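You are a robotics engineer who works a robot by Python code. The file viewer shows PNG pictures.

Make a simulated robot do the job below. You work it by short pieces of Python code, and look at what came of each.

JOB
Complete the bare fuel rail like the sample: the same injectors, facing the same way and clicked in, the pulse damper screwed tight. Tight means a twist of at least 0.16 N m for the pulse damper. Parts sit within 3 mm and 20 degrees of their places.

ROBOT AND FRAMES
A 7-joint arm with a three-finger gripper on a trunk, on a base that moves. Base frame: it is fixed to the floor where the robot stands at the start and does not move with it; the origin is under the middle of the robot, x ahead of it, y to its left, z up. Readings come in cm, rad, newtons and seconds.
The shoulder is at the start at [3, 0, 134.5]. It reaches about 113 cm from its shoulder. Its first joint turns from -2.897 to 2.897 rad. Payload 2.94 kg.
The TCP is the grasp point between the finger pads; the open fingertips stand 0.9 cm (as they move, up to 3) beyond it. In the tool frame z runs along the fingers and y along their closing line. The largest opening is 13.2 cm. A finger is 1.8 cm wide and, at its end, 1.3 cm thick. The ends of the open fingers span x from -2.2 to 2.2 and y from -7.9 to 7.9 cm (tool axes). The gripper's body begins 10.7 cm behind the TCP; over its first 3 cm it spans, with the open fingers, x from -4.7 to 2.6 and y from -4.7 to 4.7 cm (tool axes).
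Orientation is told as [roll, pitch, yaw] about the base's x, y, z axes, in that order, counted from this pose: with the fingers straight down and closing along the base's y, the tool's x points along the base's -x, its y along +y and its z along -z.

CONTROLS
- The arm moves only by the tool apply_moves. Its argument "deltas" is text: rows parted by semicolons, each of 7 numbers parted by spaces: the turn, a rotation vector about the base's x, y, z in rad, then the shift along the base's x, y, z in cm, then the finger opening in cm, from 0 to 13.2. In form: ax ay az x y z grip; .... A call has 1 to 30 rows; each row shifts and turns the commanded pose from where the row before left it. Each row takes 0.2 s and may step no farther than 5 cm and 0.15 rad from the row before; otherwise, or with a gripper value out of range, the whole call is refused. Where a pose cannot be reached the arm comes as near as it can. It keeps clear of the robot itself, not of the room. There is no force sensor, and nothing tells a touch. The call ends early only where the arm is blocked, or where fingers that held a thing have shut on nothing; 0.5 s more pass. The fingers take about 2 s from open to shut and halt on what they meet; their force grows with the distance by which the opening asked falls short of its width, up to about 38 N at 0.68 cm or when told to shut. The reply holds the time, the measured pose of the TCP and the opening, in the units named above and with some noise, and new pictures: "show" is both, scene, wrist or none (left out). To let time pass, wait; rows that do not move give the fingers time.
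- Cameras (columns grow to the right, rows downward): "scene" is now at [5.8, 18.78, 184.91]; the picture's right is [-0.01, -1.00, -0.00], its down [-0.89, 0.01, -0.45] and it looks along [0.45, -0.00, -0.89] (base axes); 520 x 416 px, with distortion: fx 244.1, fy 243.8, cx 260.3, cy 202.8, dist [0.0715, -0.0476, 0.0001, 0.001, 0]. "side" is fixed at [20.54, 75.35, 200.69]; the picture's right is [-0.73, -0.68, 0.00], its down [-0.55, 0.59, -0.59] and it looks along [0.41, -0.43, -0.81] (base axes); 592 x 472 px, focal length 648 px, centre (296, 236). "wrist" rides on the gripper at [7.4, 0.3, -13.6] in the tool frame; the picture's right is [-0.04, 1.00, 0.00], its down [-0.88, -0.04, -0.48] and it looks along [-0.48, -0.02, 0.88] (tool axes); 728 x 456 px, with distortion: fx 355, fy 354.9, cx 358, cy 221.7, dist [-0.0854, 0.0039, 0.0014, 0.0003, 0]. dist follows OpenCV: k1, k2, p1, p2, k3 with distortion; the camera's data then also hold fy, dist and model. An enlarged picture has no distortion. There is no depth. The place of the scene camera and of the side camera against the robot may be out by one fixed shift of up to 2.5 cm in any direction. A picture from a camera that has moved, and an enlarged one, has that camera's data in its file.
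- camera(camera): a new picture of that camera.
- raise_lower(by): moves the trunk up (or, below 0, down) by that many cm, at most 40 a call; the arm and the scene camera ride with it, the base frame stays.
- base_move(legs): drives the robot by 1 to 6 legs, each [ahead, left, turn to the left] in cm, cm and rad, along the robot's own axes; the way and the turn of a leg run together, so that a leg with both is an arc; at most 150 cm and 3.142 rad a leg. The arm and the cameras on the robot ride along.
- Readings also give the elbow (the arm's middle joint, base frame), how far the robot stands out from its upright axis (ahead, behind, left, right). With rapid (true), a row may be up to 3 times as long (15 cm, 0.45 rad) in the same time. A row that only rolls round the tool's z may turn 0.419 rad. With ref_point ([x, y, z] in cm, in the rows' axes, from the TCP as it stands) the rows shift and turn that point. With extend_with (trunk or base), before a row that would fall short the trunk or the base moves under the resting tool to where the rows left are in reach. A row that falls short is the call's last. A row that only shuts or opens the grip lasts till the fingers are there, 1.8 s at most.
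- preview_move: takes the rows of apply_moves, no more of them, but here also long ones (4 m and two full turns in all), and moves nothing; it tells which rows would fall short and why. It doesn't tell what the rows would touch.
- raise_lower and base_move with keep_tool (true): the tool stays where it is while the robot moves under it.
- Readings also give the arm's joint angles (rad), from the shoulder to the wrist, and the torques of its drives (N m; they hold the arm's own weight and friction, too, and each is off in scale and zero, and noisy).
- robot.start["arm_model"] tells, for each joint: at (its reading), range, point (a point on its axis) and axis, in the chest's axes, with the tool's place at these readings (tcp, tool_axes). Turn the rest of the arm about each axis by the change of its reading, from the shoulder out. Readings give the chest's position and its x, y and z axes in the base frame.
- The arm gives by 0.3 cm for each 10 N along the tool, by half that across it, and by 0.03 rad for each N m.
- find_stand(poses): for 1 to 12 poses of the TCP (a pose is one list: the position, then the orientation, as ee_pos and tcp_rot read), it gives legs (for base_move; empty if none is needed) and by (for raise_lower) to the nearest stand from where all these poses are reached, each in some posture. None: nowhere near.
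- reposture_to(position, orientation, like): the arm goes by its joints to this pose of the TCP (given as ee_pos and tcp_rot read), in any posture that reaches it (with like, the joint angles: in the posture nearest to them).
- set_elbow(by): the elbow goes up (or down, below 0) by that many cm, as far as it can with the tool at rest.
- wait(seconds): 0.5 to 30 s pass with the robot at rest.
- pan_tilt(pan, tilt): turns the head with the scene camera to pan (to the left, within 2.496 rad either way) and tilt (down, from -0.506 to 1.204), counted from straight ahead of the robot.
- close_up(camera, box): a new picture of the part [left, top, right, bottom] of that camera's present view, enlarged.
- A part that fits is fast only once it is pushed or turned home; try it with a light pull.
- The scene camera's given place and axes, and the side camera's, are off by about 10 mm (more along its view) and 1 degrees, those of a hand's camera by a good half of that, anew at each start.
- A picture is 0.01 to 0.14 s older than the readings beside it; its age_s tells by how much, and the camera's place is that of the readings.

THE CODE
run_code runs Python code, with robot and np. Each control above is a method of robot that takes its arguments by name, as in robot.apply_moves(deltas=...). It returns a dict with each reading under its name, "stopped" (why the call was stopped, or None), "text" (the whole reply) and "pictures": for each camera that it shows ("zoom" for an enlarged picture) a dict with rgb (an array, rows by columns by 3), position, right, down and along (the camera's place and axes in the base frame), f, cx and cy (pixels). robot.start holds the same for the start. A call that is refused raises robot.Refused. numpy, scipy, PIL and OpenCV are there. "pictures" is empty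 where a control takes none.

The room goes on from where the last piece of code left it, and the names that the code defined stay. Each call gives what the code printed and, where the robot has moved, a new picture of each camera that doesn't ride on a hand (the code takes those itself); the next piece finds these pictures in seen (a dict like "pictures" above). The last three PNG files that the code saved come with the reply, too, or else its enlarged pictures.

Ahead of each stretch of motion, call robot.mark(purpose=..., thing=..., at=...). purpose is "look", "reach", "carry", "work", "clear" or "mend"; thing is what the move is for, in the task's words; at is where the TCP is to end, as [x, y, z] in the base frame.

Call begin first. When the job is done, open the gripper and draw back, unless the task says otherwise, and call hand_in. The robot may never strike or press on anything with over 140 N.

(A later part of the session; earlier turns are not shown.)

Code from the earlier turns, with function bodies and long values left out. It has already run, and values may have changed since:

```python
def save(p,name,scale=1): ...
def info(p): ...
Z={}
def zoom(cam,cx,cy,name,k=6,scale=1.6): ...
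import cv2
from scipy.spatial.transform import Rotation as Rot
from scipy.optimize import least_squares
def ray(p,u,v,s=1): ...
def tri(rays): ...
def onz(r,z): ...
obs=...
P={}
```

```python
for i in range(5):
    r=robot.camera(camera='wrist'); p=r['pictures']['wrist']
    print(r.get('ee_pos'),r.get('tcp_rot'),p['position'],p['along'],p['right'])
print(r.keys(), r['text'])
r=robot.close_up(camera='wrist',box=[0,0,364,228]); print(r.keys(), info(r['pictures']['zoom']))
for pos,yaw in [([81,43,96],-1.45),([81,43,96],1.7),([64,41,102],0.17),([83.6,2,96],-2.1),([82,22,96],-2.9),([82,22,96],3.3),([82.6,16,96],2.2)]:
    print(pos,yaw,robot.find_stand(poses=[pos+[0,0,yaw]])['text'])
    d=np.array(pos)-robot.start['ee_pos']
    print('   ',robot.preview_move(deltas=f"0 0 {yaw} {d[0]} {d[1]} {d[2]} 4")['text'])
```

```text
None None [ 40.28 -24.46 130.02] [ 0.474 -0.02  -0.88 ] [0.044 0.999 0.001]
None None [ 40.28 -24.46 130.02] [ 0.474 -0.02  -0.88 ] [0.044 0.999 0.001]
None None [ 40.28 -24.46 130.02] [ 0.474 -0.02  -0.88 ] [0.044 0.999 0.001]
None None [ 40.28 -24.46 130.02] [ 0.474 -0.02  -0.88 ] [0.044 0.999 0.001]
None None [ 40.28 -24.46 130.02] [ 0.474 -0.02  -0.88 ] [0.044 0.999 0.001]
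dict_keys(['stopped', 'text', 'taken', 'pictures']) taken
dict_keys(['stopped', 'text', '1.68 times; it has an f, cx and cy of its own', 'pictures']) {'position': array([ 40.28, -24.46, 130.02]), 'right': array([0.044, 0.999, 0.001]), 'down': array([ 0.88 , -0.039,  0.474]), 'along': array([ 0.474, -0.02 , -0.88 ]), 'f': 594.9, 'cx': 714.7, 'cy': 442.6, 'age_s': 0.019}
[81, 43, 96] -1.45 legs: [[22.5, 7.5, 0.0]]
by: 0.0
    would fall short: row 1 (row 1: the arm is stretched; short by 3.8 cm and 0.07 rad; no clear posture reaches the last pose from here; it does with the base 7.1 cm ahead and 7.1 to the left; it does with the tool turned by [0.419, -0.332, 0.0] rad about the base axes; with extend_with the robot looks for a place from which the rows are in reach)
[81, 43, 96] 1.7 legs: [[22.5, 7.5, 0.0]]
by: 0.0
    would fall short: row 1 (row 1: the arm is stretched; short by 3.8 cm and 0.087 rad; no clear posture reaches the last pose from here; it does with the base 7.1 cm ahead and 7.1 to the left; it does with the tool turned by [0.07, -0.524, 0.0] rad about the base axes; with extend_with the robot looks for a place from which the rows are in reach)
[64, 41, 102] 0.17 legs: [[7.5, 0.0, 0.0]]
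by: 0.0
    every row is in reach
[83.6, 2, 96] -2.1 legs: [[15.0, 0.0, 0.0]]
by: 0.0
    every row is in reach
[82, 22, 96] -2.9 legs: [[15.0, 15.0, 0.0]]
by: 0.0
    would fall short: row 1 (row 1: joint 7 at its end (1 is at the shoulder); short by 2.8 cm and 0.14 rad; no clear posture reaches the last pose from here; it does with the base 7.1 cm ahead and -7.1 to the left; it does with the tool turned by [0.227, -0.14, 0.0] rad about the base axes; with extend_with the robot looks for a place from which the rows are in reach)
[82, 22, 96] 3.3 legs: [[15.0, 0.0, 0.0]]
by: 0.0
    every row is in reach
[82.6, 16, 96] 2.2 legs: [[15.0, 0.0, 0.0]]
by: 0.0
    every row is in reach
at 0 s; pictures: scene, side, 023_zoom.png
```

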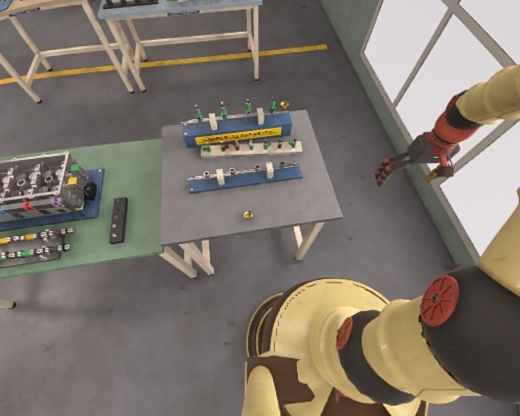

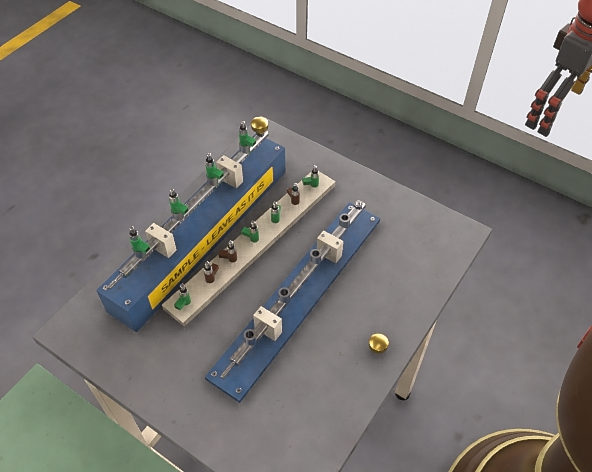

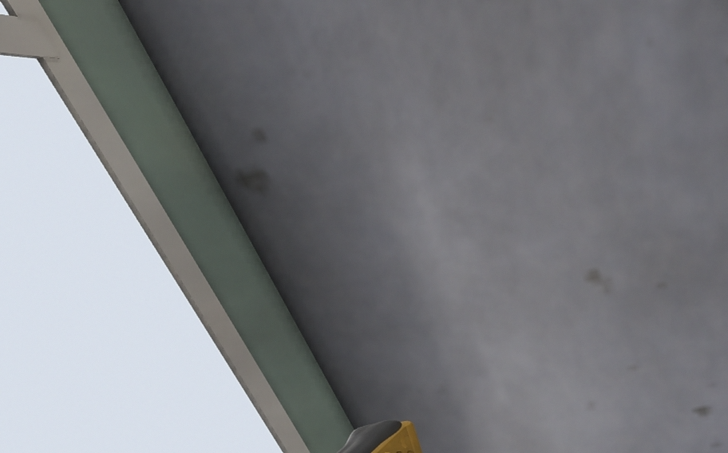

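```python
sc=robot.start['pictures']['scene']
for n,(u,v),z in [('tab FR',(342,216),87.8),('tab FL',(162,244),87.8),('legR foot',(299,259),0),('legL foot',(211,274),0),('green leg',(194,277),0),('green FR',(162,252),87.8),('base front',(285,292),15)]:
    print(n,onz(ray(sc,u,v),z))
poses=[[81,43,96,0,0,-1.45],[81,43,108,0,0,-1.45],[64,41,102,0,0,0.17],[83.6,2,96,0,0,-2.1],[82,22,96,0,0,3.3],[82.6,16,96,0,0,2.2],[47.6,23.6,91,0,0,0],[70.4,3.2,99,0,0,2.5],[70.4,3.2,99,0,0,-2.5]]
print(robot.find_stand(poses=poses)['text'])
am=robot.start['arm_model']
def fk(q):
    T=np.eye(4); pts=[]
    for i in range(7):
        a=np.array(am['axis'][i]);a=a/np.linalg.norm(a);p=np.array(am['point'][i])
        pts.append((T@np.r_[p,1])[:3])
        R=Rot.from_rotvec(a*(q[i]-am['at'][i])).as_matrix();M=np.eye(4);M[:3,:3]=R;M[:3,3]=p-R@p;T=T@M
    return (T@np.r_[am['tcp'],1])[:3],T[:3,:3]@np.array(am['tool_axes']).T,np.array(pts)
pts=np.array(am['point']);print(np.linalg.norm(np.diff(pts,axis=0),axis=1))
zoom('scene',300,290,'base',k=2,scale=2)
```

```text
tab FR [ 47.784 -16.543  87.8  ]
tab FL [35.988 58.591 87.8  ]
legR foot [ 50.584 -10.628   0.   ]
legL foot [40.117 54.901  0.   ]
green leg [38.179 67.061  0.   ]
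green FR [32.687 58.004 87.8  ]
base front [25.542  2.677 15.   ]
legs: [[15.0, 22.5, 0.0]]
by: 0.0
[17.8   22.356 22.743 13.842 28.079  7.   ]
at 0 s; pictures: scene, side, base.png
```

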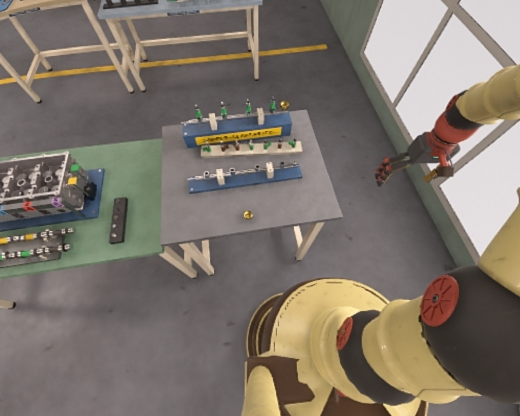

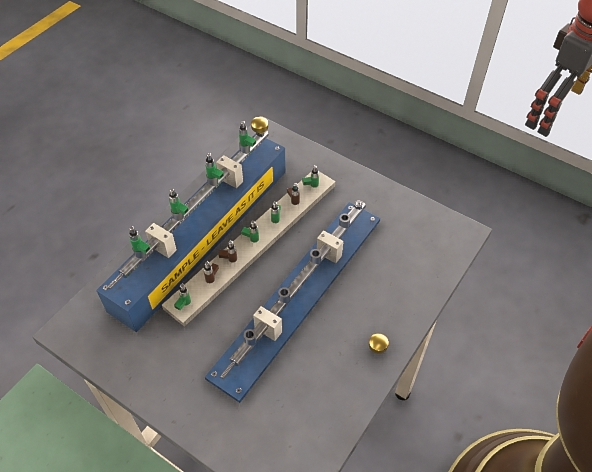

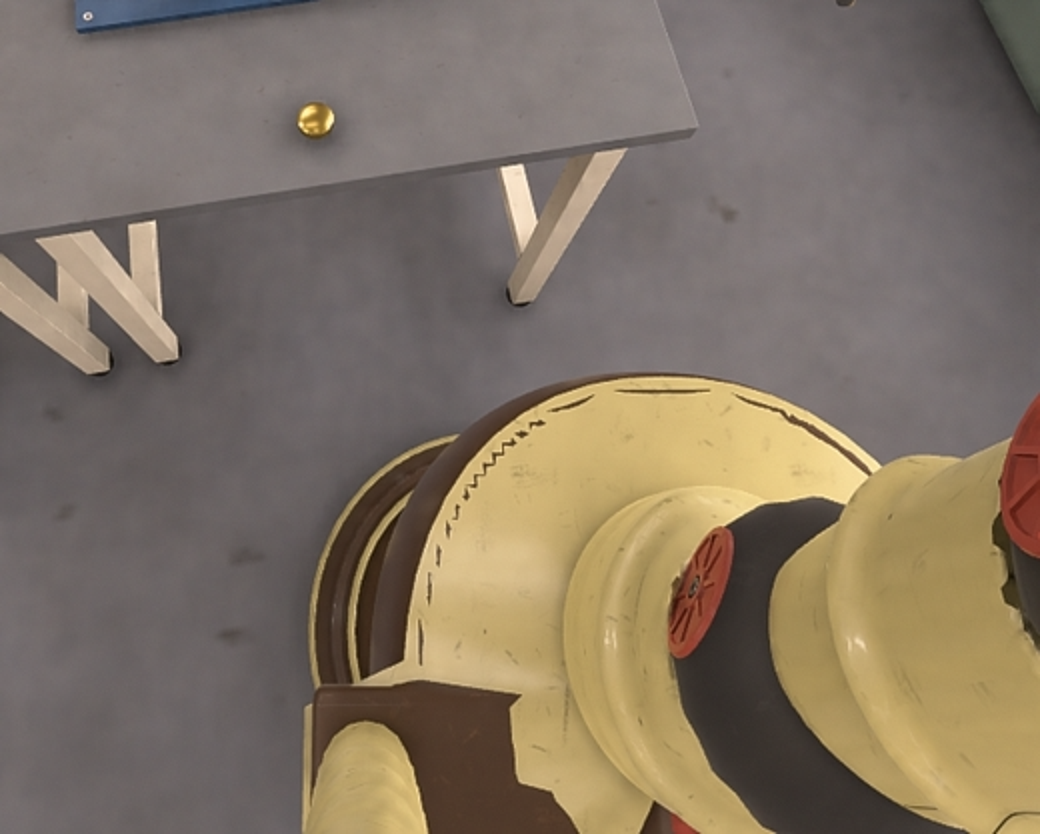

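```python
SC={n:2 for n in Z}; SC['g3']=1.6
CAM={n:('side' if n[0]=='s' or n=='g1' else 'scene') for n in Z}; CAM['g3']='wrist'
def zoom(cam,cx,cy,name,k=6,scale=2):
    W,H={'side':(592,472),'scene':(520,416),'wrist':(728,456)}[cam]
    w,h=W/k,H/k
    l=min(max(0,cx-w/2),W-w);t=min(max(0,cy-h/2),H-h)
    r=robot.close_up(camera=cam,box=[l,t,l+w,t+h]); p=r['pictures']['zoom']; Z[name]=p; SC[name]=scale; CAM[name]=cam; save(p,name+'.png',scale); return p
obs['cup3'].append(('g3',1000,80));obs['b3'].append(('g3',845,51));obs['sb5'].append(('g3',499,493));obs['tablecorner'].append(('g3',208,531))
CAL={c:np.zeros(6) for c in ['side','scene','wrist']}
def campose(n,cal=None):
    p=Z[n]; c=(cal or CAL)[CAM[n]]
    R=np.array([p['right'],p['down'],p['along']]).T
    U,_,Vt=np.linalg.svd(R);R=U@Vt
    return np.array(p['position'])+R@c[3:], R@Rot.from_rotvec(c[:3]).as_matrix()
def proj(n,X,cal=None,pose=None):
    o,R=pose or campose(n,cal);p=Z[n];x=(np.array(X)-o)@R
    uv=np.stack([x[...,0]/x[...,2]*p['f']+p['cx'],x[...,1]/x[...,2]*p['f']+p['cy']],-1)
    return (uv+0.5)*SC[n]-0.5
def cray(n,u,v):
    o,R=campose(n);p=Z[n];s=SC[n]
    d=R@np.array([((u+.5)/s-.5-p['cx'])/p['f'],((v+.5)/s-.5-p['cy'])/p['f'],1]);return o,d/np.linalg.norm(d)
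groups=[['cup1','cup2','cup3','cup4'],['i1','i2','i3','i4','i5','i6','i7'],['S1','S3','S4'],['b1','b2','b3','b4'],['sb1','sb2','sb3','sb4']]
def BA(verbose=True):
    ks=list(obs);cs=list(CAL)
    x0=np.r_[np.concatenate([CAL[c] for c in cs]),np.concatenate([P[k] if k in P else tri([cray(*o) for o in obs[k]])[0] for k in ks])]
    names={o[0] for k in ks for o in obs[k]}
    def un(x): return {c:x[6*i:6*i+6] for i,c in enumerate(cs)},{k:x[6*len(cs)+3*i:6*len(cs)+3*i+3] for i,k in enumerate(ks)}
    def f(x):
        cal,Q=un(x);r=[];ps={n:campose(n,cal) for n in names}
        for c in cs:
            r+=list(cal[c][:3]/(0.008 if c=='wrist' else 0.015));r+=list(cal[c][3:]/(0.5 if c=='wrist' else 1.7))
        for k in ks:
            for n,u,v in obs[k]: r+=list((proj(n,Q[k],pose=ps[n])-[u,v])/1.5)
        for g in groups:
            z=np.array([Q[k][2] for k in g]);r+=list((z-z.mean())/0.02)
        r.append((Q['tablecorner'][2]-Q['platecorner_bot'][2])/0.1)
        return np.array(r)
    s=least_squares(f,x0,loss='soft_l1',x_scale='jac');cal,Q=un(s.x);CAL.update(cal);P.update(Q)
    if verbose:
        print('cost',s.cost,CAL)
        for k in ks: print(k,P[k],[(n,np.round(proj(n,P[k])-[u,v],1).tolist()) for n,u,v in obs[k]])
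BA()
```

```text
cost 56.725046505705016 {'side': array([ 0.002,  0.003, -0.004, -0.129,  0.251, -0.539]), 'scene': array([ 0.006,  0.002, -0.002, -0.237,  0.764,  2.383]), 'wrist': array([ 0.004,  0.001,  0.001, -0.059,  0.075, -0.087])}
cup1 [63.849 40.993 96.442] [('s6', [-0.3, 0.0]), ('c3', [0.6, 0.7])]
cup2 [65.528 30.283 96.441] [('s6', [-0.2, -0.0]), ('c3', [0.2, 0.5])]
cup3 [67.233 19.569 96.434] [('s5', [-0.4, -0.7]), ('c4', [0.9, 0.4]), ('g3', [1.8, -1.1])]
cup4 [68.88   8.864 96.442] [('s5', [-0.3, 0.3]), ('c4', [0.9, -0.0])]
stud [69.619  3.569 96.448] [('s5', [0.1, 0.3]), ('c4', [0.2, -0.6])]
i1 [80.779 42.428 96.176] [('s3', [0.4, 0.1]), ('c1', [-0.6, -1.4])]
i2 [81.13  35.793 96.181] [('s3', [-0.3, 0.1]), ('c1', [0.7, 0.5])]
i3 [81.492 29.106 96.18 ] [('s3', [-0.0, 0.5]), ('c1', [0.7, -0.7])]
i4 [81.827 22.454 96.178] [('s4', [0.1, 0.3]), ('c2', [0.2, -0.8])]
i5 [82.185 15.788 96.177] [('s4', [0.2, 0.2]), ('c2', [-0.2, -0.8])]
i6 [82.539  9.12  96.178] [('s4', [0.2, 0.2]), ('c2', [-0.1, -0.8])]
i7 [82.898  2.441 96.18 ] [('s4', [-0.3, 0.2]), ('c2', [0.6, 0.2])]
S1 [ 88.693  44.934 109.436] [('s1', [-0.3, -0.2]), ('c1', [0.3, 1.5])]
S3 [ 92.076  23.544 109.433] [('s2', [0.1, -0.2]), ('c2', [-0.5, 0.1])]
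S4 [ 93.75   12.839 109.433] [('s2', [0.1, -0.3]), ('c2', [-0.5, 0.1])]
b1 [66.338 35.987 95.364] [('s6', [0.3, -0.1]), ('c3', [-0.6, -0.4])]
b2 [62.938 35.46  95.363] [('s6', [0.6, -0.1]), ('c3', [-1.3, -1.1])]
b3 [69.654 14.605 95.374] [('s5', [0.2, 0.6]), ('c4', [-1.0, 0.8]), ('g3', [-12.2, 63.6])]
b4 [66.272 14.064 95.365] [('s5', [0.1, -0.4]), ('c4', [-0.7, 0.4])]
b5 [67.173  0.979 90.224] [('s5', [-0.1, -0.3]), ('c4', [-0.2, 0.6])]
sb1 [ 91.226  39.894 102.475] [('s1', [-0.1, -0.1]), ('c1', [0.1, 0.4])]
sb2 [ 87.825  39.373 102.477] [('s1', [-0.2, 0.2]), ('c1', [0.7, 0.1])]
sb3 [ 94.583  18.509 102.474] [('s2', [0.2, 0.2]), ('c2', [-0.1, -0.7])]
sb4 [ 91.192  17.981 102.473] [('s2', [0.2, -0.1]), ('c2', [-0.4, -0.4])]
sb5 [92.178  4.831 97.228] [('s2', [-0.3, -0.2]), ('c2', [0.9, 0.2]), ('g3', [0.8, -0.8])]
damp [47.333 23.541 90.901] [('s7', [-0.1, -0.1]), ('c4', [-0.1, 0.3])]
platecorner_top [66.22  -0.541 89.902] [('s5', [0.1, 0.2]), ('c4', [0.2, -0.5])]
platecorner_bot [66.229 -0.629 88.765] [('s5', [-0.1, -0.4]), ('c4', [-0.2, 0.8])]
tablecorner [108.772  -6.152  88.762] [('s2', [0.2, -0.3]), ('c2', [-1.2, 0.3]), ('g3', [-0.6, 0.1])]
at 0 s; pictures: none, as the robot has not moved
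```

```python
obs['b4'].append(obs['b3'].pop()); BA(False); print(CAL)
for k in ['cup1','cup4','i5','b4']: print(k,P[k])
d=P['cup1']-P['cup4']; railang=np.degrees(np.arctan2(d[1],d[0]))+90; print('facing',railang)
def ang(v): return np.degrees(np.arctan2(v[1],v[0]))
for dz in [2.2,2.5,2.8,3.1]:
    print(dz)
    for k,n,a,b in [('S1','s1',(586,596),(533,650)),('S4','s2',(845,343),(802,385)),('i1','s3',(160,830),(224,866)),('i4','s4',(106,735),(70,783)),('i5','s4',(490,468),(542,474)),('i7','s4',(803,147),(812,195))]:
        z=P[k][2]-dz;A=onz(cray(n,*a),z);B=onz(cray(n,*b),z);m=(A+B)/2-P[k]
        print('  ',k,round(ang(m),1),round(np.hypot(*m[:2]),2),round(np.linalg.norm(A-B),2),round(ang(A-B),1))
```

```text
{'side': array([ 0.003, -0.   , -0.007,  0.035,  0.225, -0.745]), 'scene': array([ 0.007,  0.002, -0.006, -0.038,  0.568,  2.237]), 'wrist': array([ 0.001, -0.001,  0.003, -0.037,  0.067, -0.066])}
cup1 [64.097 41.001 96.373]
cup4 [69.3    8.782 96.373]
i5 [82.654 15.761 96.062]
b4 [66.702 13.945 95.196]
facing 189.17231979841824
2.2
   S1 179.3 3.81 1.18 -79.9
   S4 171.2 3.86 1.21 -81.2
   i1 116.7 3.44 1.27 12.4
   i4 45.2 2.23 1.19 -75.2
   i5 -76.8 1.47 0.94 35.2
   i7 78.3 3.28 1.18 -38.8
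2.5
   S1 -179.2 3.6 1.18 -79.9
   S4 173.8 3.61 1.21 -81.2
   i1 114.8 3.29 1.27 12.4
   i4 39.4 2.27 1.19 -75.2
   i5 -72.3 1.68 0.94 35.2
   i7 74.4 3.13 1.18 -38.8
2.8
   S1 -177.5 3.4 1.19 -79.9
   S4 176.8 3.37 1.21 -81.2
   i1 112.6 3.14 1.28 12.4
   i4 33.8 2.33 1.2 -75.2
   i5 -68.8 1.9 0.94 35.2
   i7 70.1 3.0 1.19 -38.8
3.1
   S1 -175.6 3.19 1.19 -79.9
   S4 -179.8 3.14 1.22 -81.2
   i1 110.3 3.0 1.28 12.4
   i4 28.6 2.4 1.2 -75.2
   i5 -66.0 2.13 0.94 35.2
   i7 65.4 2.88 1.19 -38.8
at 0 s; pictures: none, as the robot has not moved
```

```python
TH={'i1':102.4,'i4':14.8,'i5':-54.8,'i7':51.2}
def show(r):
    print({k:r.get(k) for k in ['stopped','time_s','ee_pos','tcp_rot','width','joint angles','joint torques','chest position','robot x, y, heading']})
robot.mark(purpose='reach',thing='green injector',at=[58.6,-14.9,116.4])
r=robot.base_move(legs=[[11,10,0]]);show(r);last=r
p=robot.camera(camera='wrist')['pictures']['wrist'];save(p,'w.png',1.5)
```

```text
{'stopped': None, 'time_s': 2.2, 'ee_pos': [58.52, -14.9, 116.43], 'tcp_rot': [0.003, 0.003, 0.0], 'width': 13.18, 'joint angles': [0.51, 0.168, 0.469, 1.791, 0.002, 0.714, -0.511], 'joint torques': [0.04, -27.28, -19.55, -5.4, 0.44, 0.22, -0.09], 'chest position': [11.74, 9.79, 134.31], 'robot x, y, heading': [11.18, 9.88, -0.001]}
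at 2 s; pictures: scene, side, w.png
```

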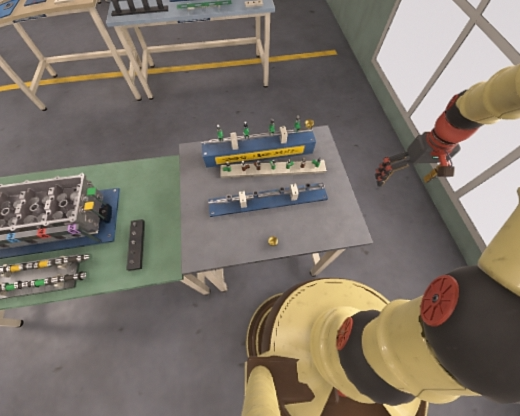

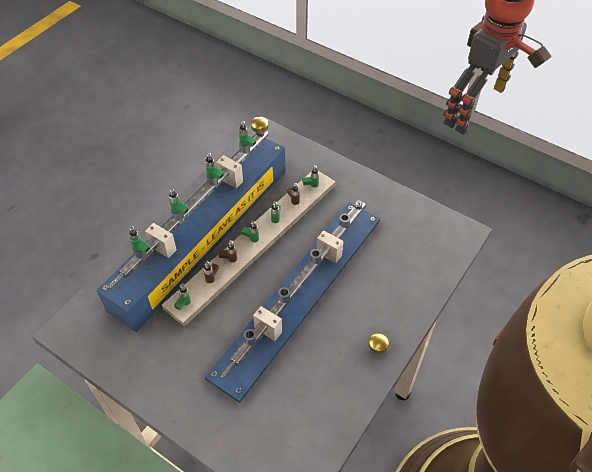

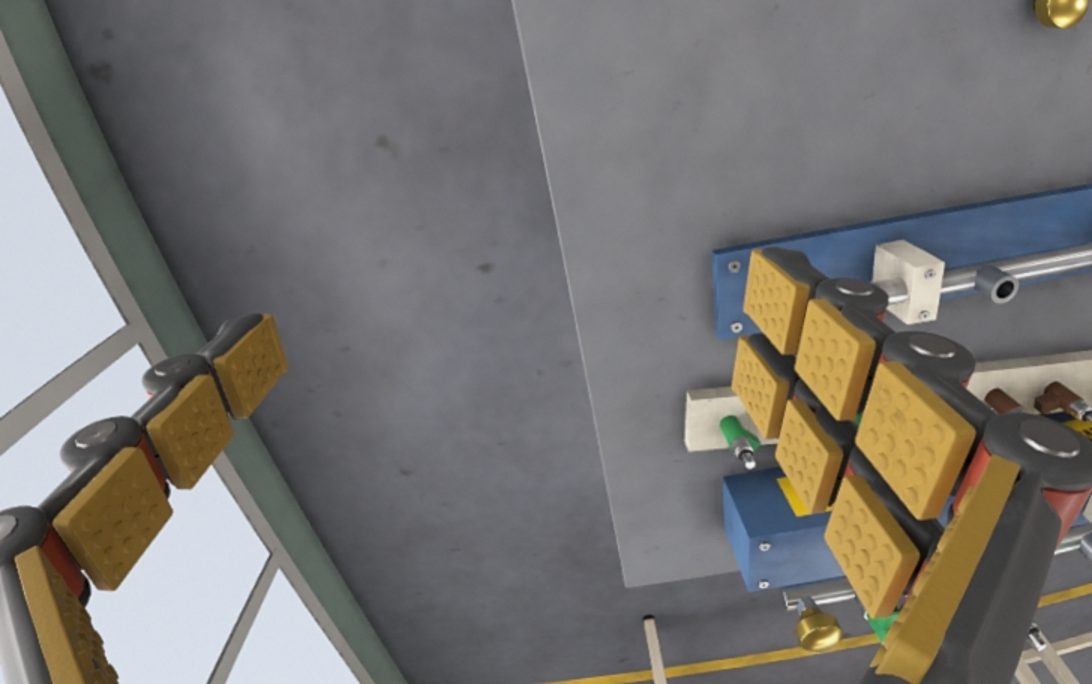

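```python
zoom('wrist',570,290,'w1',k=1.8,scale=2)
R0=np.diag([-1.,1,-1])
cmd={'p':np.array(last['ee_pos'],float),'yaw':0.0,'g':13.2}
LOG=[]
def rows_for(wps,v=3.5,w=0.13,ease=True,nmin=2):
    # wps: list of (pos,yawdeg,grip); a smooth timed path through them
    pts=[np.r_[cmd['p'],np.radians(cmd['yaw']),cmd['g']]]+[np.r_[p,np.radians(y),g] for p,y,g in wps]
    pts=np.array(pts);d=np.diff(pts,axis=0)
    L=np.maximum(np.maximum(np.linalg.norm(d[:,:3],axis=1)/v,np.abs(d[:,3])/w),1e-3);s=np.r_[0,np.cumsum(L)]
    n=max(nmin,int(np.ceil(s[-1]+(1.0 if ease else 0))))
    wt=np.ones(n)
    if ease and n>2: wt[0]=0.55;wt[-1]=0.45
    t=np.r_[0,np.cumsum(wt)]/wt.sum()*s[-1]
    Q=np.array([np.interp(t,s,pts[:,i]) for i in range(5)]).T
    Q[:,:4]=np.round(Q[:,:4]-Q[0,:4],4);D=np.diff(Q,axis=0)
    return [[0,0,D[i,3],*D[i,:3],Q[i+1,4]] for i in range(n)]
def txt(rows): return '; '.join(' '.join('%.4f'%x for x in r) for r in rows)
def go(wps,preview=False,**k):
    global last
    rows=rows_for(wps,**k)
    if preview: print(len(rows),robot.preview_move(deltas=txt(rows))['text']);return
    r=robot.apply_moves(deltas=txt(rows));last=r
    cmd.update(p=np.array(wps[-1][0],float),yaw=wps[-1][1],g=wps[-1][2]);LOG.append((dict(cmd),{k:v for k,v in r.items() if k!='pictures'}))
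    print('cmd',cmd);show(r);return r
wp=[([78,11,110],-45,4.6),([*P['i5'][:2],102.5],TH['i5'],4.0)]
go(wp,preview=True)
robot.mark(purpose='reach',thing='green injector',at=[float(x) for x in wp[-1][0]])
go(wp)
zoom('wrist',364,228,'w2',k=1,scale=2);zoom('side',280,170,'g4',k=3)
```

```text
14 every row is in reach
cmd {'p': array([ 82.654,  15.761, 102.5  ]), 'yaw': -54.8, 'g': 4.0}
{'stopped': None, 'time_s': 6.1, 'ee_pos': [82.73, 15.87, 102.69], 'tcp_rot': [-0.004, 0.001, -0.956], 'width': 3.96, 'joint angles': [-0.087, 0.723, 0.405, 1.255, -0.002, 0.757, 1.045], 'joint torques': [-0.33, -42.6, -23.69, -6.21, 0.39, 0.2, -0.01], 'chest position': [11.84, 10.08, 134.36], 'robot x, y, heading': [11.17, 9.87, -0.001]}
at 6 s; pictures: scene, side, w1.png, w2.png, g4.png
```

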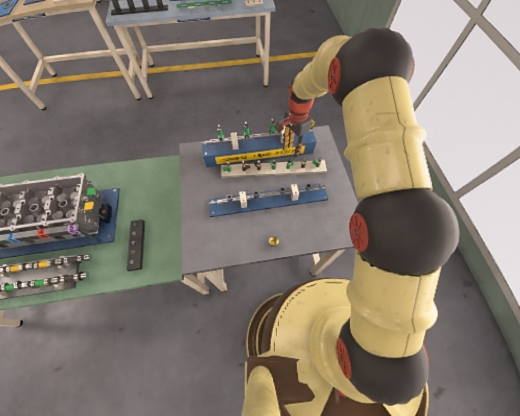

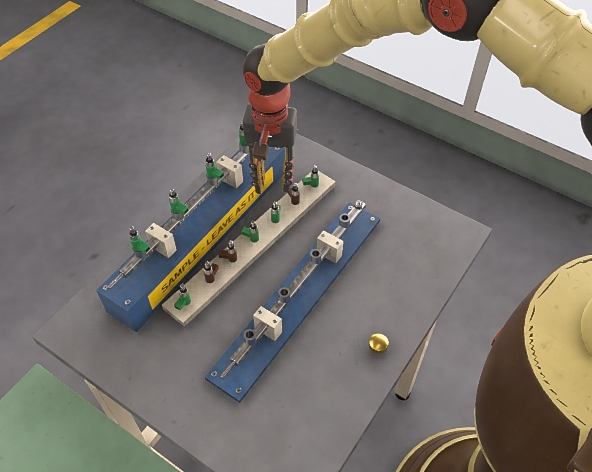

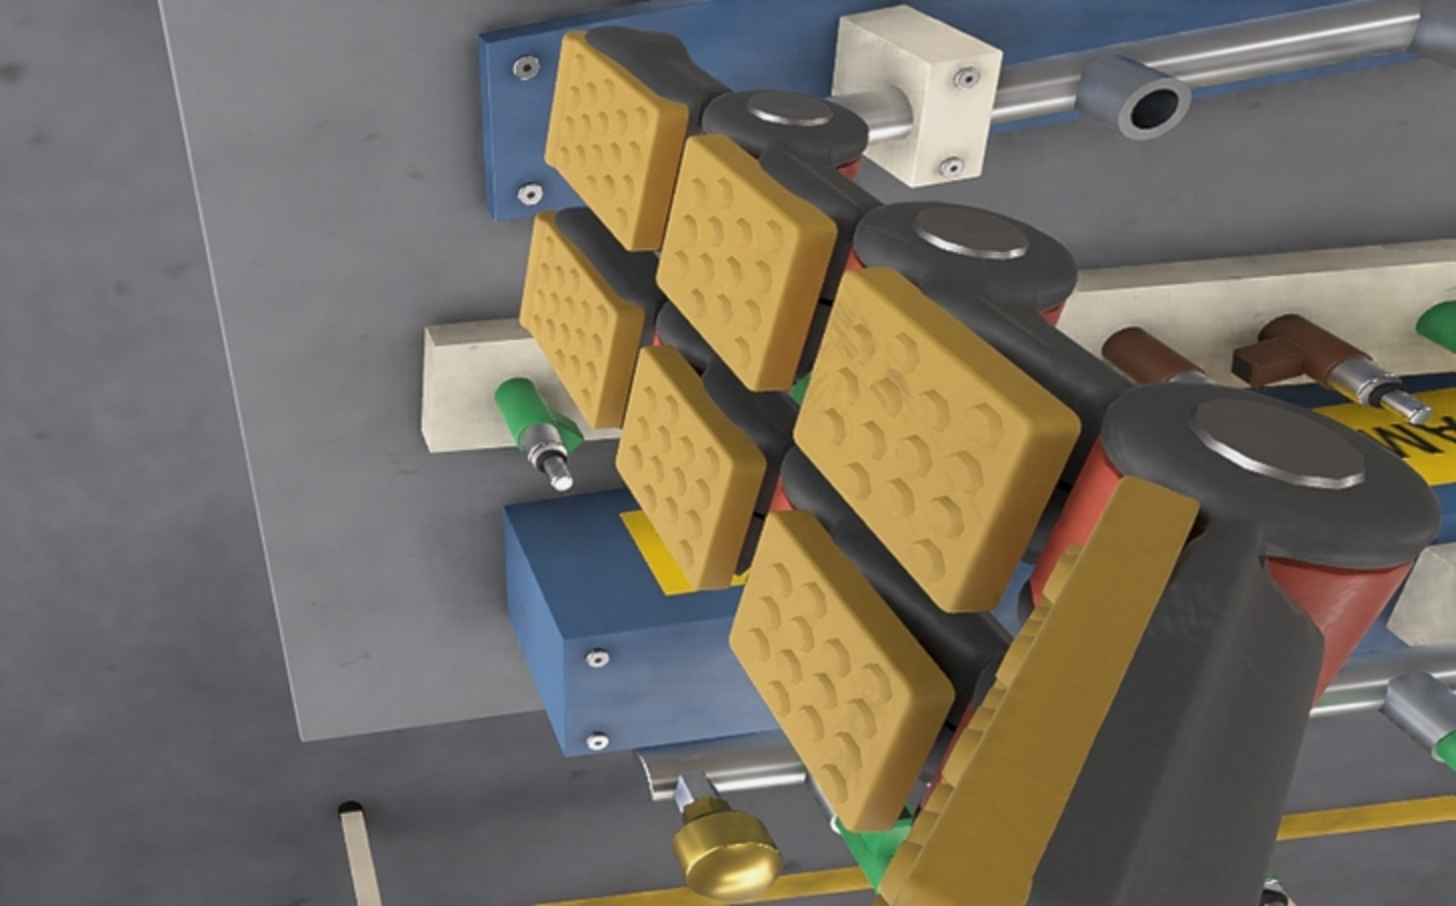

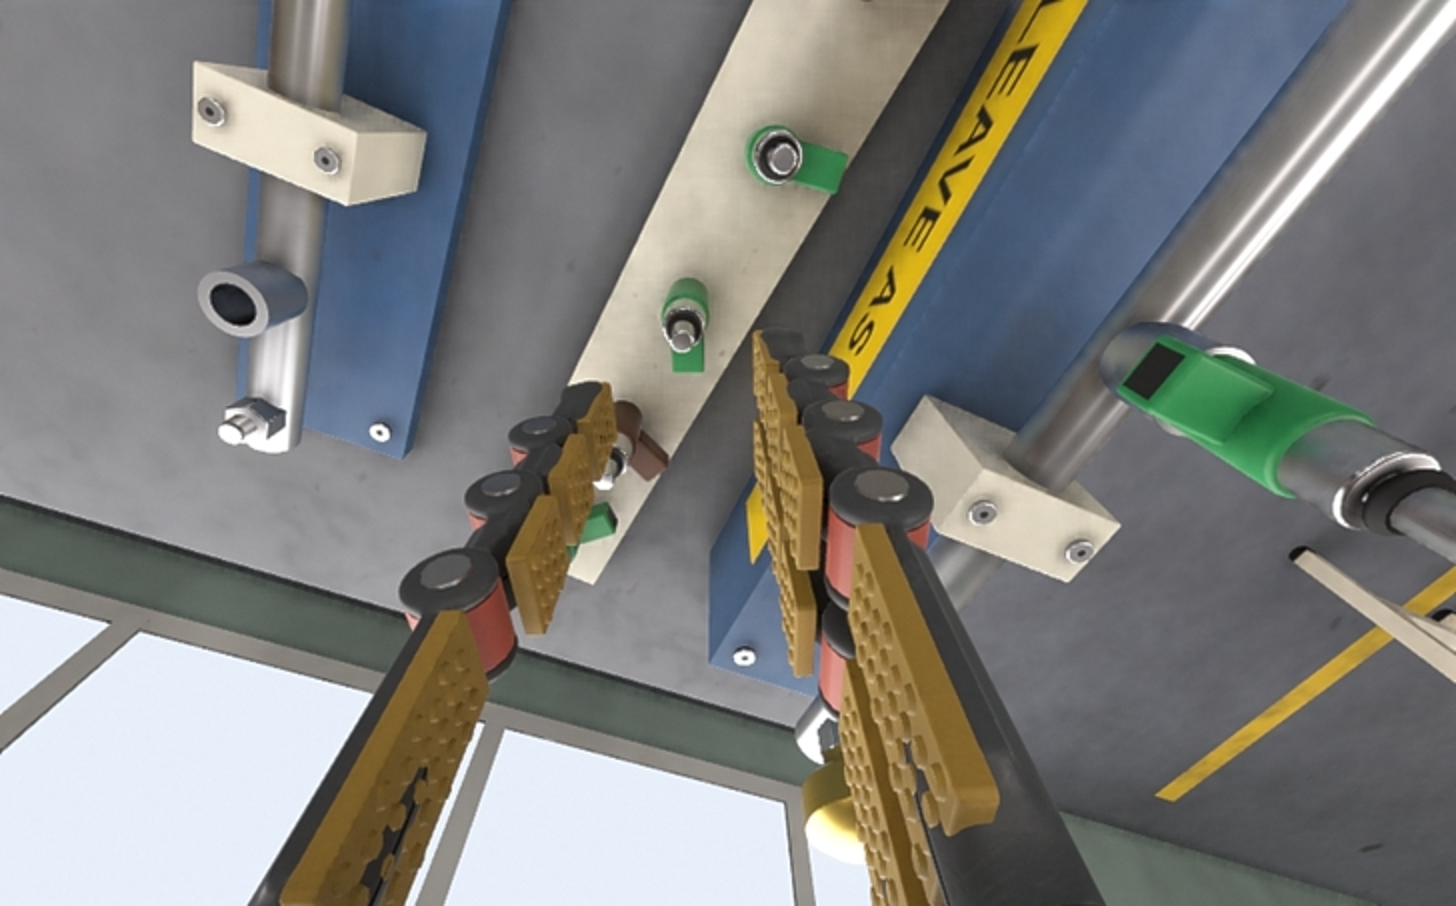

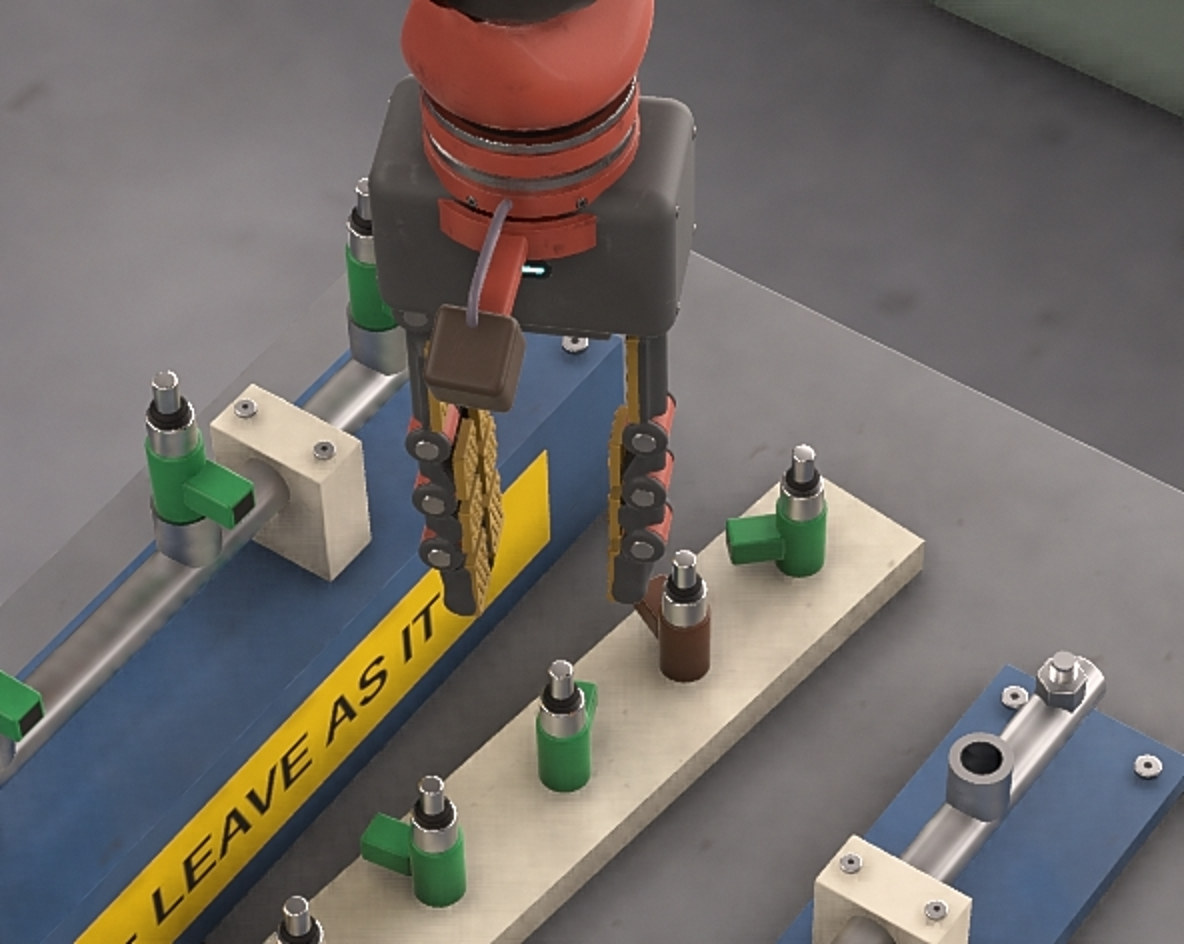

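```python
def toolpose(r): return np.array(r['ee_pos']),Rot.from_euler('xyz',r['tcp_rot']).as_matrix()@R0
for r,p in [(robot.start,Z['g3']),(last,Z['w2'])]:
    t,R=toolpose(r);print((p['position']-t)@R,p['right']@R,p['down']@R,p['along']@R)
print(info(Z['w2']))
zoom('wrist',340,185,'w2b',k=3.5);zoom('side',275,185,'g5',k=6);zoom('scene',295,160,'g6',k=5)
```

```text
[  7.411   0.414 -13.577] [-0.044  0.999 -0.   ] [-0.878 -0.039 -0.477] [-0.476 -0.021  0.879]
[  7.524   0.144 -13.593] [-0.044  0.999 -0.001] [-0.879 -0.039 -0.475] [-0.474 -0.02   0.88 ]
{'position': array([ 78.56,  22.12, 116.29]), 'right': array([ 0.841,  0.54 , -0.003]), 'down': array([ 0.477, -0.74 ,  0.474]), 'along': array([ 0.254, -0.401, -0.88 ]), 'f': 294.9, 'cx': 356.5, 'cy': 221.5, 'age_s': 0.031}
at 6 s; pictures: w2b.png, g5.png, g6.png
```

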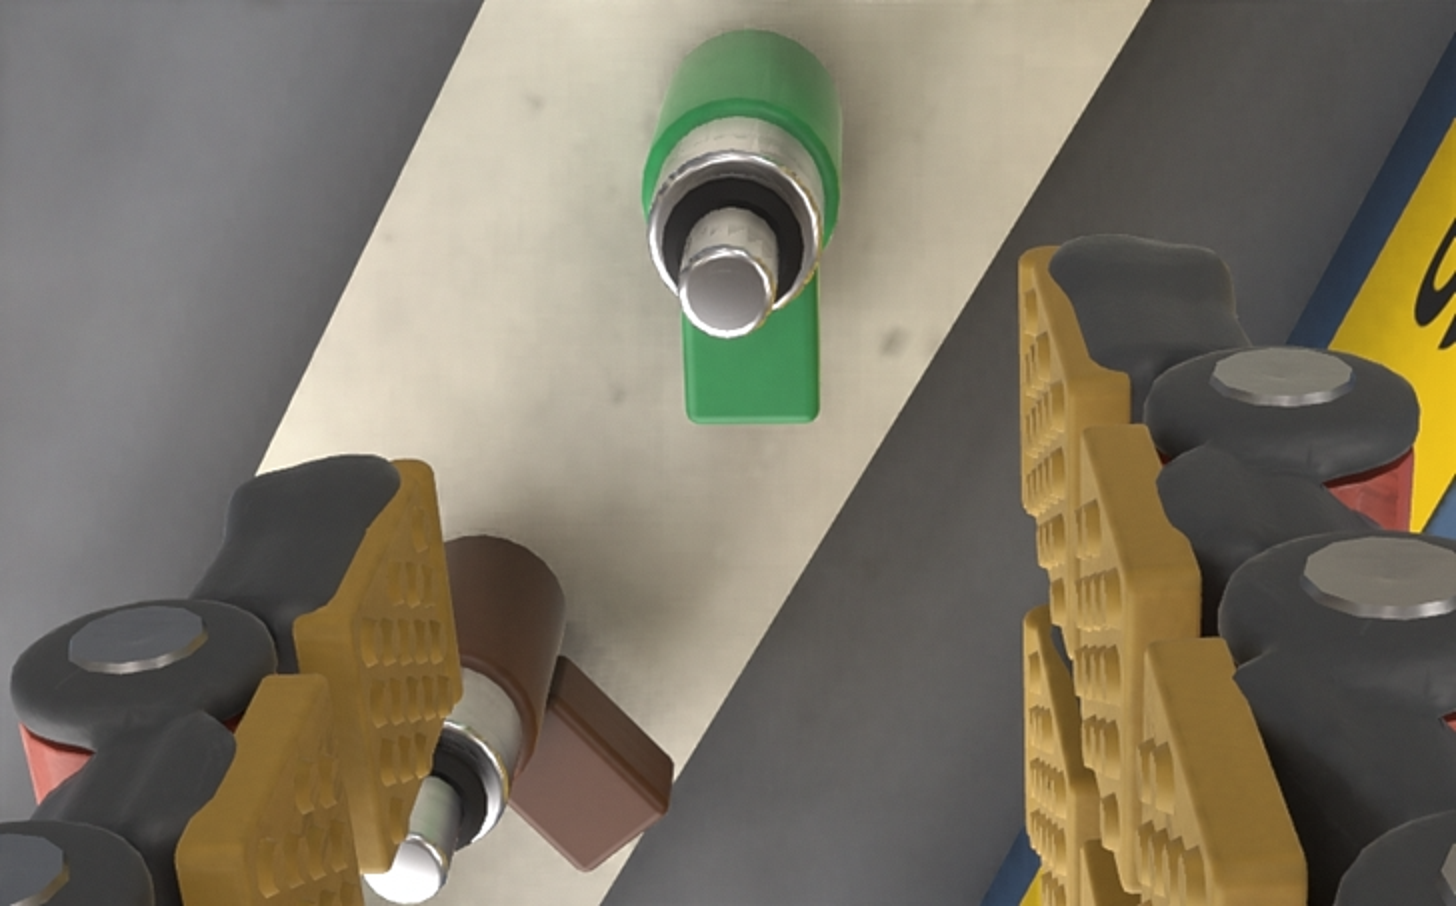

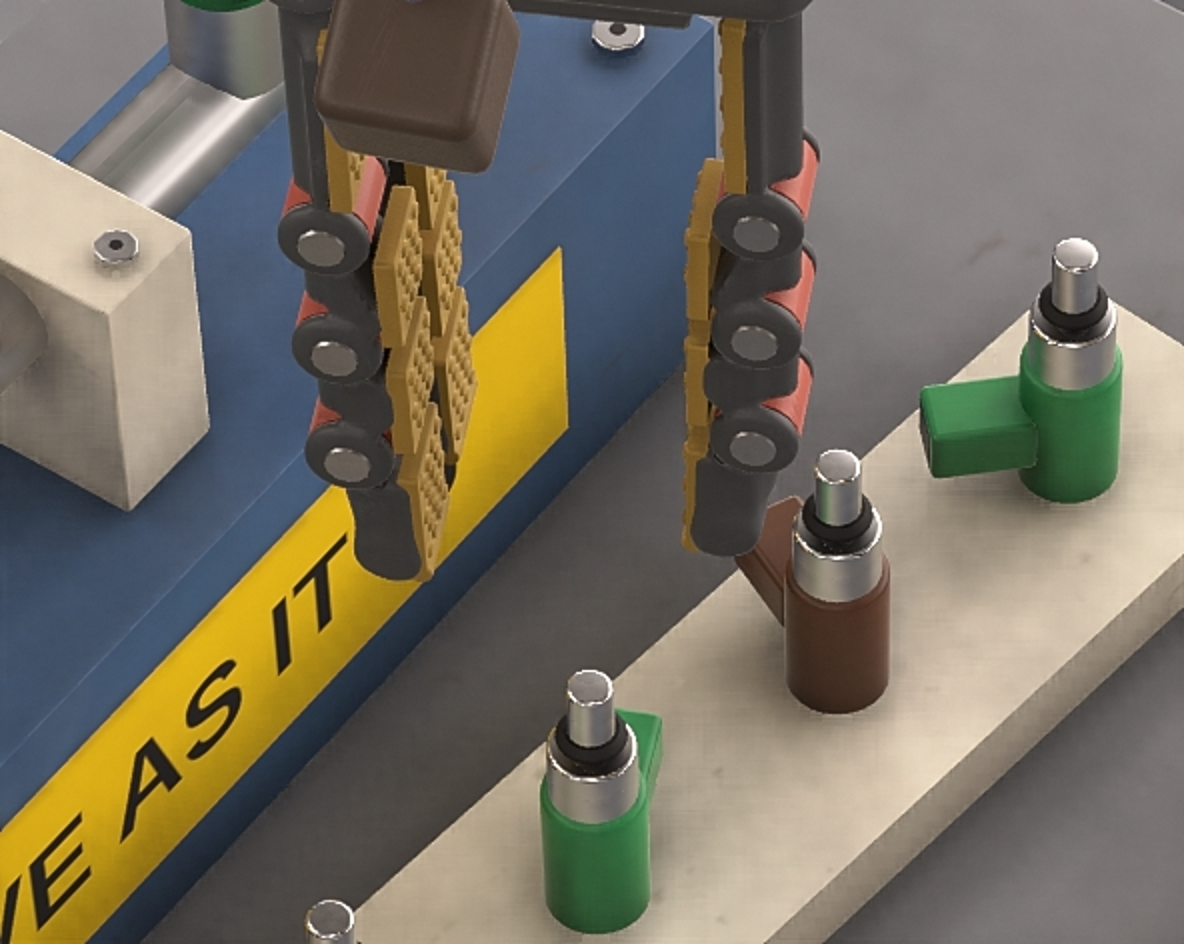

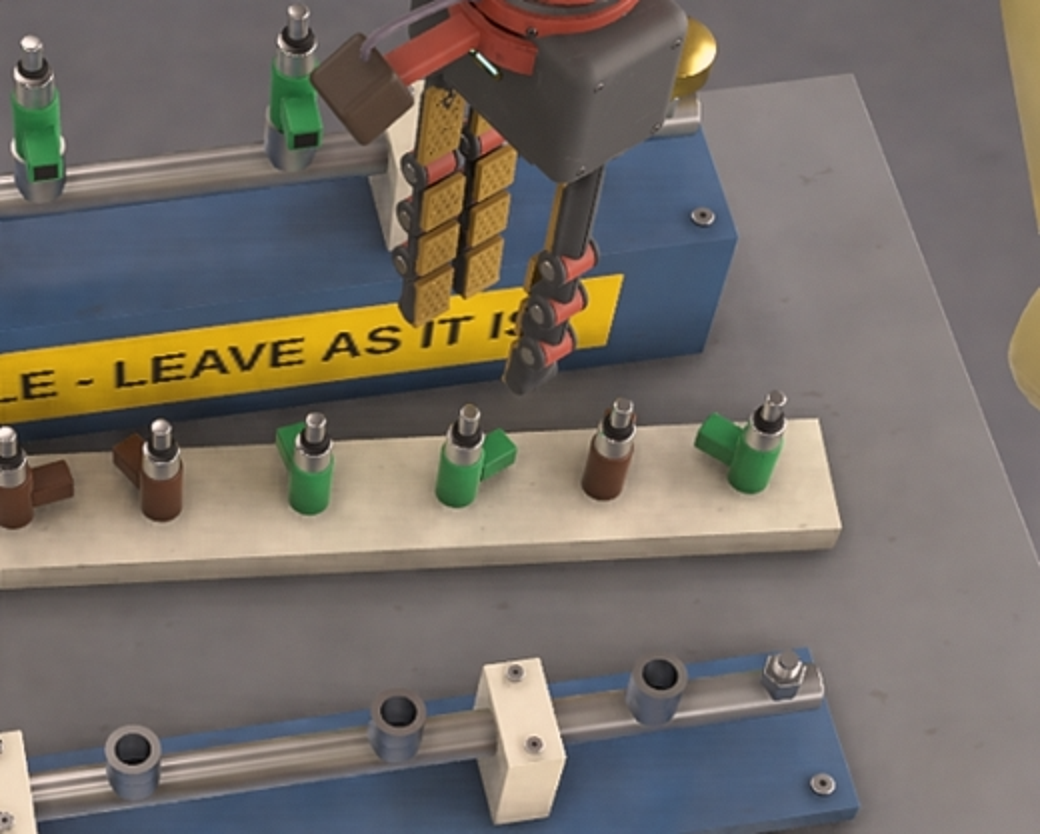

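```python
def add(n,**kw):
    for k,uv in kw.items():
        obs.setdefault(k,[]); obs[k]=[o for o in obs[k] if o[0]!=n]+[(n,*uv)]
add('w1',b5=(526,68),b6=(530,195),b4=(967,78),b3=(952,168),cup3=(1154,109),i7=(561,481),sb5=(597,659),tablecorner=(303,741),i2=(1422,414))
add('s5',b6=(778,176))
add('w2',b4=(209,110),b3=(325,160),cup4=(233,303),stud=(229,433),b6=(379,433),i4=(782,158),sb4=(984,513),sb3=(1081,553),sb5=(744,658))
add('w2b',i5=(725,293))
add('g6',i4=(316,420),i5=(470,412),i6=(623,406),i7=(776,398),i3=(161,427),cup2=(133,747),cup3=(398,711),cup4=(660,675),stud=(788,658),b3=(516,671),b4=(534,743),b5=(822,782),sb5=(703,215),S3=(30,45),S4=(297,12))
BA()
HE_R=np.array([[-0.044,0.999,-0.0005],[-0.8785,-0.039,-0.476],[-0.475,-0.0205,0.8797]]).T
t,R=toolpose(last)
for k,o in {'j1':[('w2b',138,638),('g5',752,451),('g6',528,355)],'j2':[('w2b',1282,374),('g5',346,465),('g6',400,263)],'tip1':[('w2b',430,463),('g5',684,548)],'tip2':[('w2b',1021,250),('g5',430,580),('g6',417,327)]}.items():
    x,e=tri([cray(*a) for a in o]);print(k,x,e,(x-t)@R)
```

```text
cost 407.8085976269437 {'side': array([ 0.004, -0.003, -0.008,  0.395,  0.73 , -0.057]), 'scene': array([ 0.008,  0.002, -0.008, -0.672,  0.811,  2.845]), 'wrist': array([ 0.001,  0.004, -0.   ,  0.892,  0.077, -0.168])}
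cup1 [63.487 41.355 96.987] [('s6', [-0.1, -0.1]), ('c3', [-0.0, 0.4])]
cup2 [65.236 30.761 96.986] [('s6', [-0.1, -0.6]), ('c3', [-0.2, -0.1]), ('g6', [-0.6, 1.7])]
cup3 [66.982 20.182 96.986] [('s5', [0.1, -0.1]), ('c4', [0.0, 0.1]), ('g3', [1.3, -0.5]), ('w1', [-0.8, 0.4]), ('g6', [-0.1, -0.1])]
cup4 [68.694  9.585 96.989] [('s5', [0.5, 0.7]), ('c4', [0.0, -0.4]), ('w2', [0.3, 1.0]), ('g6', [-0.8, -0.5])]
stud [69.544  4.272 96.864] [('s5', [-0.4, 0.7]), ('c4', [0.8, -0.6]), ('w2', [-0.5, 0.9]), ('g6', [-0.1, 0.3])]
i1 [80.315 42.859 96.627] [('s3', [0.2, 0.2]), ('c1', [-0.2, -1.0])]
i2 [80.705 36.294 96.639] [('s3', [-0.5, 0.5]), ('c1', [0.9, 0.9]), ('w1', [-1.0, -0.0])]
i3 [81.124 29.658 96.63 ] [('s3', [-0.1, 0.4]), ('c1', [1.3, -0.4]), ('g6', [-0.3, 0.1])]
i4 [81.507 23.057 96.627] [('s4', [0.4, -0.1]), ('c2', [1.0, -0.6]), ('w2', [0.6, -0.5]), ('g6', [-0.7, 0.2])]
i5 [81.959 16.44  96.62 ] [('s4', [-0.9, -1.8]), ('c2', [0.9, -1.5]), ('w2b', [-0.6, -0.5]), ('g6', [-0.5, 0.1])]
i6 [82.31   9.854 96.628] [('s4', [0.2, 0.2]), ('c2', [0.3, -0.6]), ('g6', [-0.4, -0.3])]
i7 [82.717  3.232 96.629] [('s4', [-0.2, 0.1]), ('c2', [0.9, 0.3]), ('w1', [0.2, 0.8]), ('g6', [-0.3, 0.4])]
S1 [ 88.055  45.419 109.854] [('s1', [-0.2, -0.4]), ('c1', [-0.3, 1.4])]
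S3 [ 91.557  24.27  109.853] [('s2', [0.1, 0.5]), ('c2', [-1.2, 0.4]), ('g6', [266.9, -32.6])]
S4 [ 93.299  13.676 109.853] [('s2', [0.1, 0.5]), ('c2', [-1.3, 0.5]), ('g6', [263.0, -30.7])]
b1 [66.043 36.383 95.809] [('s6', [-0.0, 0.1]), ('c3', [0.2, -0.1])]
b2 [62.675 35.839 95.807] [('s6', [0.3, 0.1]), ('c3', [-0.4, -0.9])]
b3 [69.508 15.191 95.812] [('s5', [0.1, -0.3]), ('c4', [0.3, 0.6]), ('w1', [0.0, 0.0]), ('w2', [0.7, 0.0]), ('g6', [-1.1, 0.9])]
b4 [66.141 14.65  95.806] [('s5', [0.3, -0.4]), ('c4', [0.3, 0.4]), ('g3', [0.6, -0.6]), ('w1', [0.7, 1.0]), ('w2', [0.6, 0.2]), ('g6', [-0.2, 1.1])]
b5 [67.156  1.683 90.701] [('s5', [-0.4, -0.3]), ('c4', [0.2, 0.2]), ('w1', [0.2, -0.2]), ('g6', [0.2, 0.8])]
sb1 [ 90.657  40.429 102.916] [('s1', [-0.1, -0.2]), ('c1', [0.0, 0.6])]
sb2 [ 87.284  39.892 102.918] [('s1', [-0.2, 0.1]), ('c1', [0.6, 0.2])]
sb3 [ 94.152  19.252 102.914] [('s2', [0.3, -0.0]), ('c2', [0.0, -0.5]), ('w2', [0.3, -0.3])]
sb4 [ 90.783  18.719 102.915] [('s2', [0.1, 0.1]), ('c2', [-0.5, -0.1]), ('w2', [-0.0, 0.5])]
sb5 [91.84   5.716 97.766] [('s2', [-0.0, -0.2]), ('c2', [-0.1, 0.0]), ('g3', [0.6, 0.1]), ('w1', [-0.7, -0.7]), ('w2', [0.2, 0.9]), ('g6', [-0.7, 0.6])]
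damp [47.287 23.959 91.443] [('s7', [0.0, 0.1]), ('c4', [0.1, -0.2])]
platecorner_top [66.208  0.182 90.398] [('s5', [0.1, 0.4]), ('c4', [0.3, -0.8])]
platecorner_bot [66.196  0.127 89.328] [('s5', [0.2, -0.4]), ('c4', [-0.7, 0.2])]
tablecorner [108.433  -5.083  89.365] [('s2', [0.1, -0.2]), ('c2', [-2.8, 0.1]), ('g3', [-0.3, 0.9]), ('w1', [-1.4, -1.3])]
b6 [72.685  2.581 90.727] [('w1', [0.0, -0.5]), ('s5', [-0.1, -0.1]), ('w2', [-0.0, 0.1])]
j1 [ 79.228  15.125 103.9  ] [0.03, 0.068, 0.049] [ 1.413 -3.295 -1.195]
j2 [ 83.791  19.998 103.952] [0.033, 0.06, 0.063] [ 2.761  3.243 -1.272]
tip1 [ 80.317  15.673 100.956] [0.02, 0.02] [ 1.229 -2.077  1.743]
tip2 [ 82.88   19.112 101.039] [0.03, 0.064, 0.082] [2.56  1.999 1.646]
at 6 s; pictures: none, as the robot has not moved
```

```python
obs['S4']=[o for o in obs['S4'] if o[0]!='g6'];add('g6',S3=(297,12))
BA(False);print(CAL)
for k in ['i5','cup4','tablecorner']:print(k,P[k])
U,_,Vt=np.linalg.svd(HE_R);HE_R=U@Vt;HE_t=np.array([7.42,0.3,-13.6])
def tool_of(n):
    p=Z[n];Rc=np.array([p['right'],p['down'],p['along']]).T;U,_,Vt=np.linalg.svd(Rc);Rc=U@Vt
    R=Rc@HE_R.T;return p['position']-R@HE_t,R
t,R=tool_of('w2');print(t,Rot.from_matrix(R@R0).as_euler('xyz'))
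for k,o in {'j1':[('w2b',138,638),('g5',752,451),('g6',528,355)],'j2':[('w2b',1282,374),('g5',346,465),('g6',400,263)],'tip1':[('w2b',430,463),('g5',684,548)],'tip2':[('w2b',1021,250),('g5',430,580),('g6',417,327)]}.items():
    x,e=tri([cray(*a) for a in o]);print(k,x,e,(x-t)@R)
print('i5 in tool',(P['i5']-t)@R)
def tool_ony(n,u,v,y):
    t,R=tool_of(n);o,d=cray(n,u,v);o=(o-t)@R;d=d@R;return o+d*(y-o[1])/d[1]
def tool_onz(n,u,v,z):
    t,R=tool_of(n);o,d=cray(n,u,v);o=(o-t)@R;d=d@R;return o+d*(z-o[2])/d[2]
for uv in [(563,35),(546,162),(536,216),(520,324)]: print(tool_ony('w1',*uv,6.6),tool_onz('w1',*uv,0.9))
for uv in [(432,462),(462,702),(1020,249),(1024,612)]: print(tool_onz('w2b',*uv,1.8))
# rack top and injector heights
for nm,o in {'rackcorner':[('g6',820,419),('w2',596,584),('w1',430,452)],'rackcorner2':[('g6',841,528),('w1',434,346),('c2',886,765)]}.items(): print(nm,tri([cray(*a) for a in o]))
```

```text
{'side': array([ 0.004, -0.004, -0.008,  0.504,  0.682, -0.092]), 'scene': array([ 0.01 ,  0.001, -0.007, -0.671,  0.909,  2.929]), 'wrist': array([ 0.001,  0.003,  0.   ,  0.927,  0.077, -0.167])}
i5 [81.985 16.454 96.614]
cup4 [68.709  9.606 96.984]
tablecorner [108.486  -5.076  89.343]
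[ 82.539  15.88  102.676] [-0.004  0.002 -0.956]
j1 [ 79.249  15.134 103.885] [0.029, 0.057, 0.035] [ 1.292 -3.121 -1.194]
j2 [ 83.816  20.007 103.941] [0.027, 0.049, 0.05] [ 2.637  3.42  -1.273]
tip1 [ 80.342  15.684 100.952] [0.017, 0.017] [ 1.105 -1.9    1.734]
tip2 [ 82.906  19.123 101.027] [0.026, 0.055, 0.071] [2.434 2.178 1.646]
i5 in tool [ 0.776 -0.098  6.064]
[ 2.595  6.6   -0.903] [1.924 7.352 0.9  ]
[ 0.899  6.6   -1.001] [-0.067  7.399  0.9  ]
[ 0.073  6.6   -0.958] [-0.987  7.378  0.9  ]
[-1.644  6.6   -0.999] [-2.986  7.398  0.9  ]
[ 1.072 -1.913  1.8  ]
[-0.808 -1.931  1.8  ]
[2.409 2.16  1.8  ]
[-0.262  2.16   1.8  ]
rackcorner (array([86.074, -0.301, 90.763]), [0.155, 0.089, 0.089])
rackcorner2 (array([79.978, -0.645, 90.877]), [0.017, 0.005, 0.021])
at 6 s; pictures: none, as the robot has not moved
```

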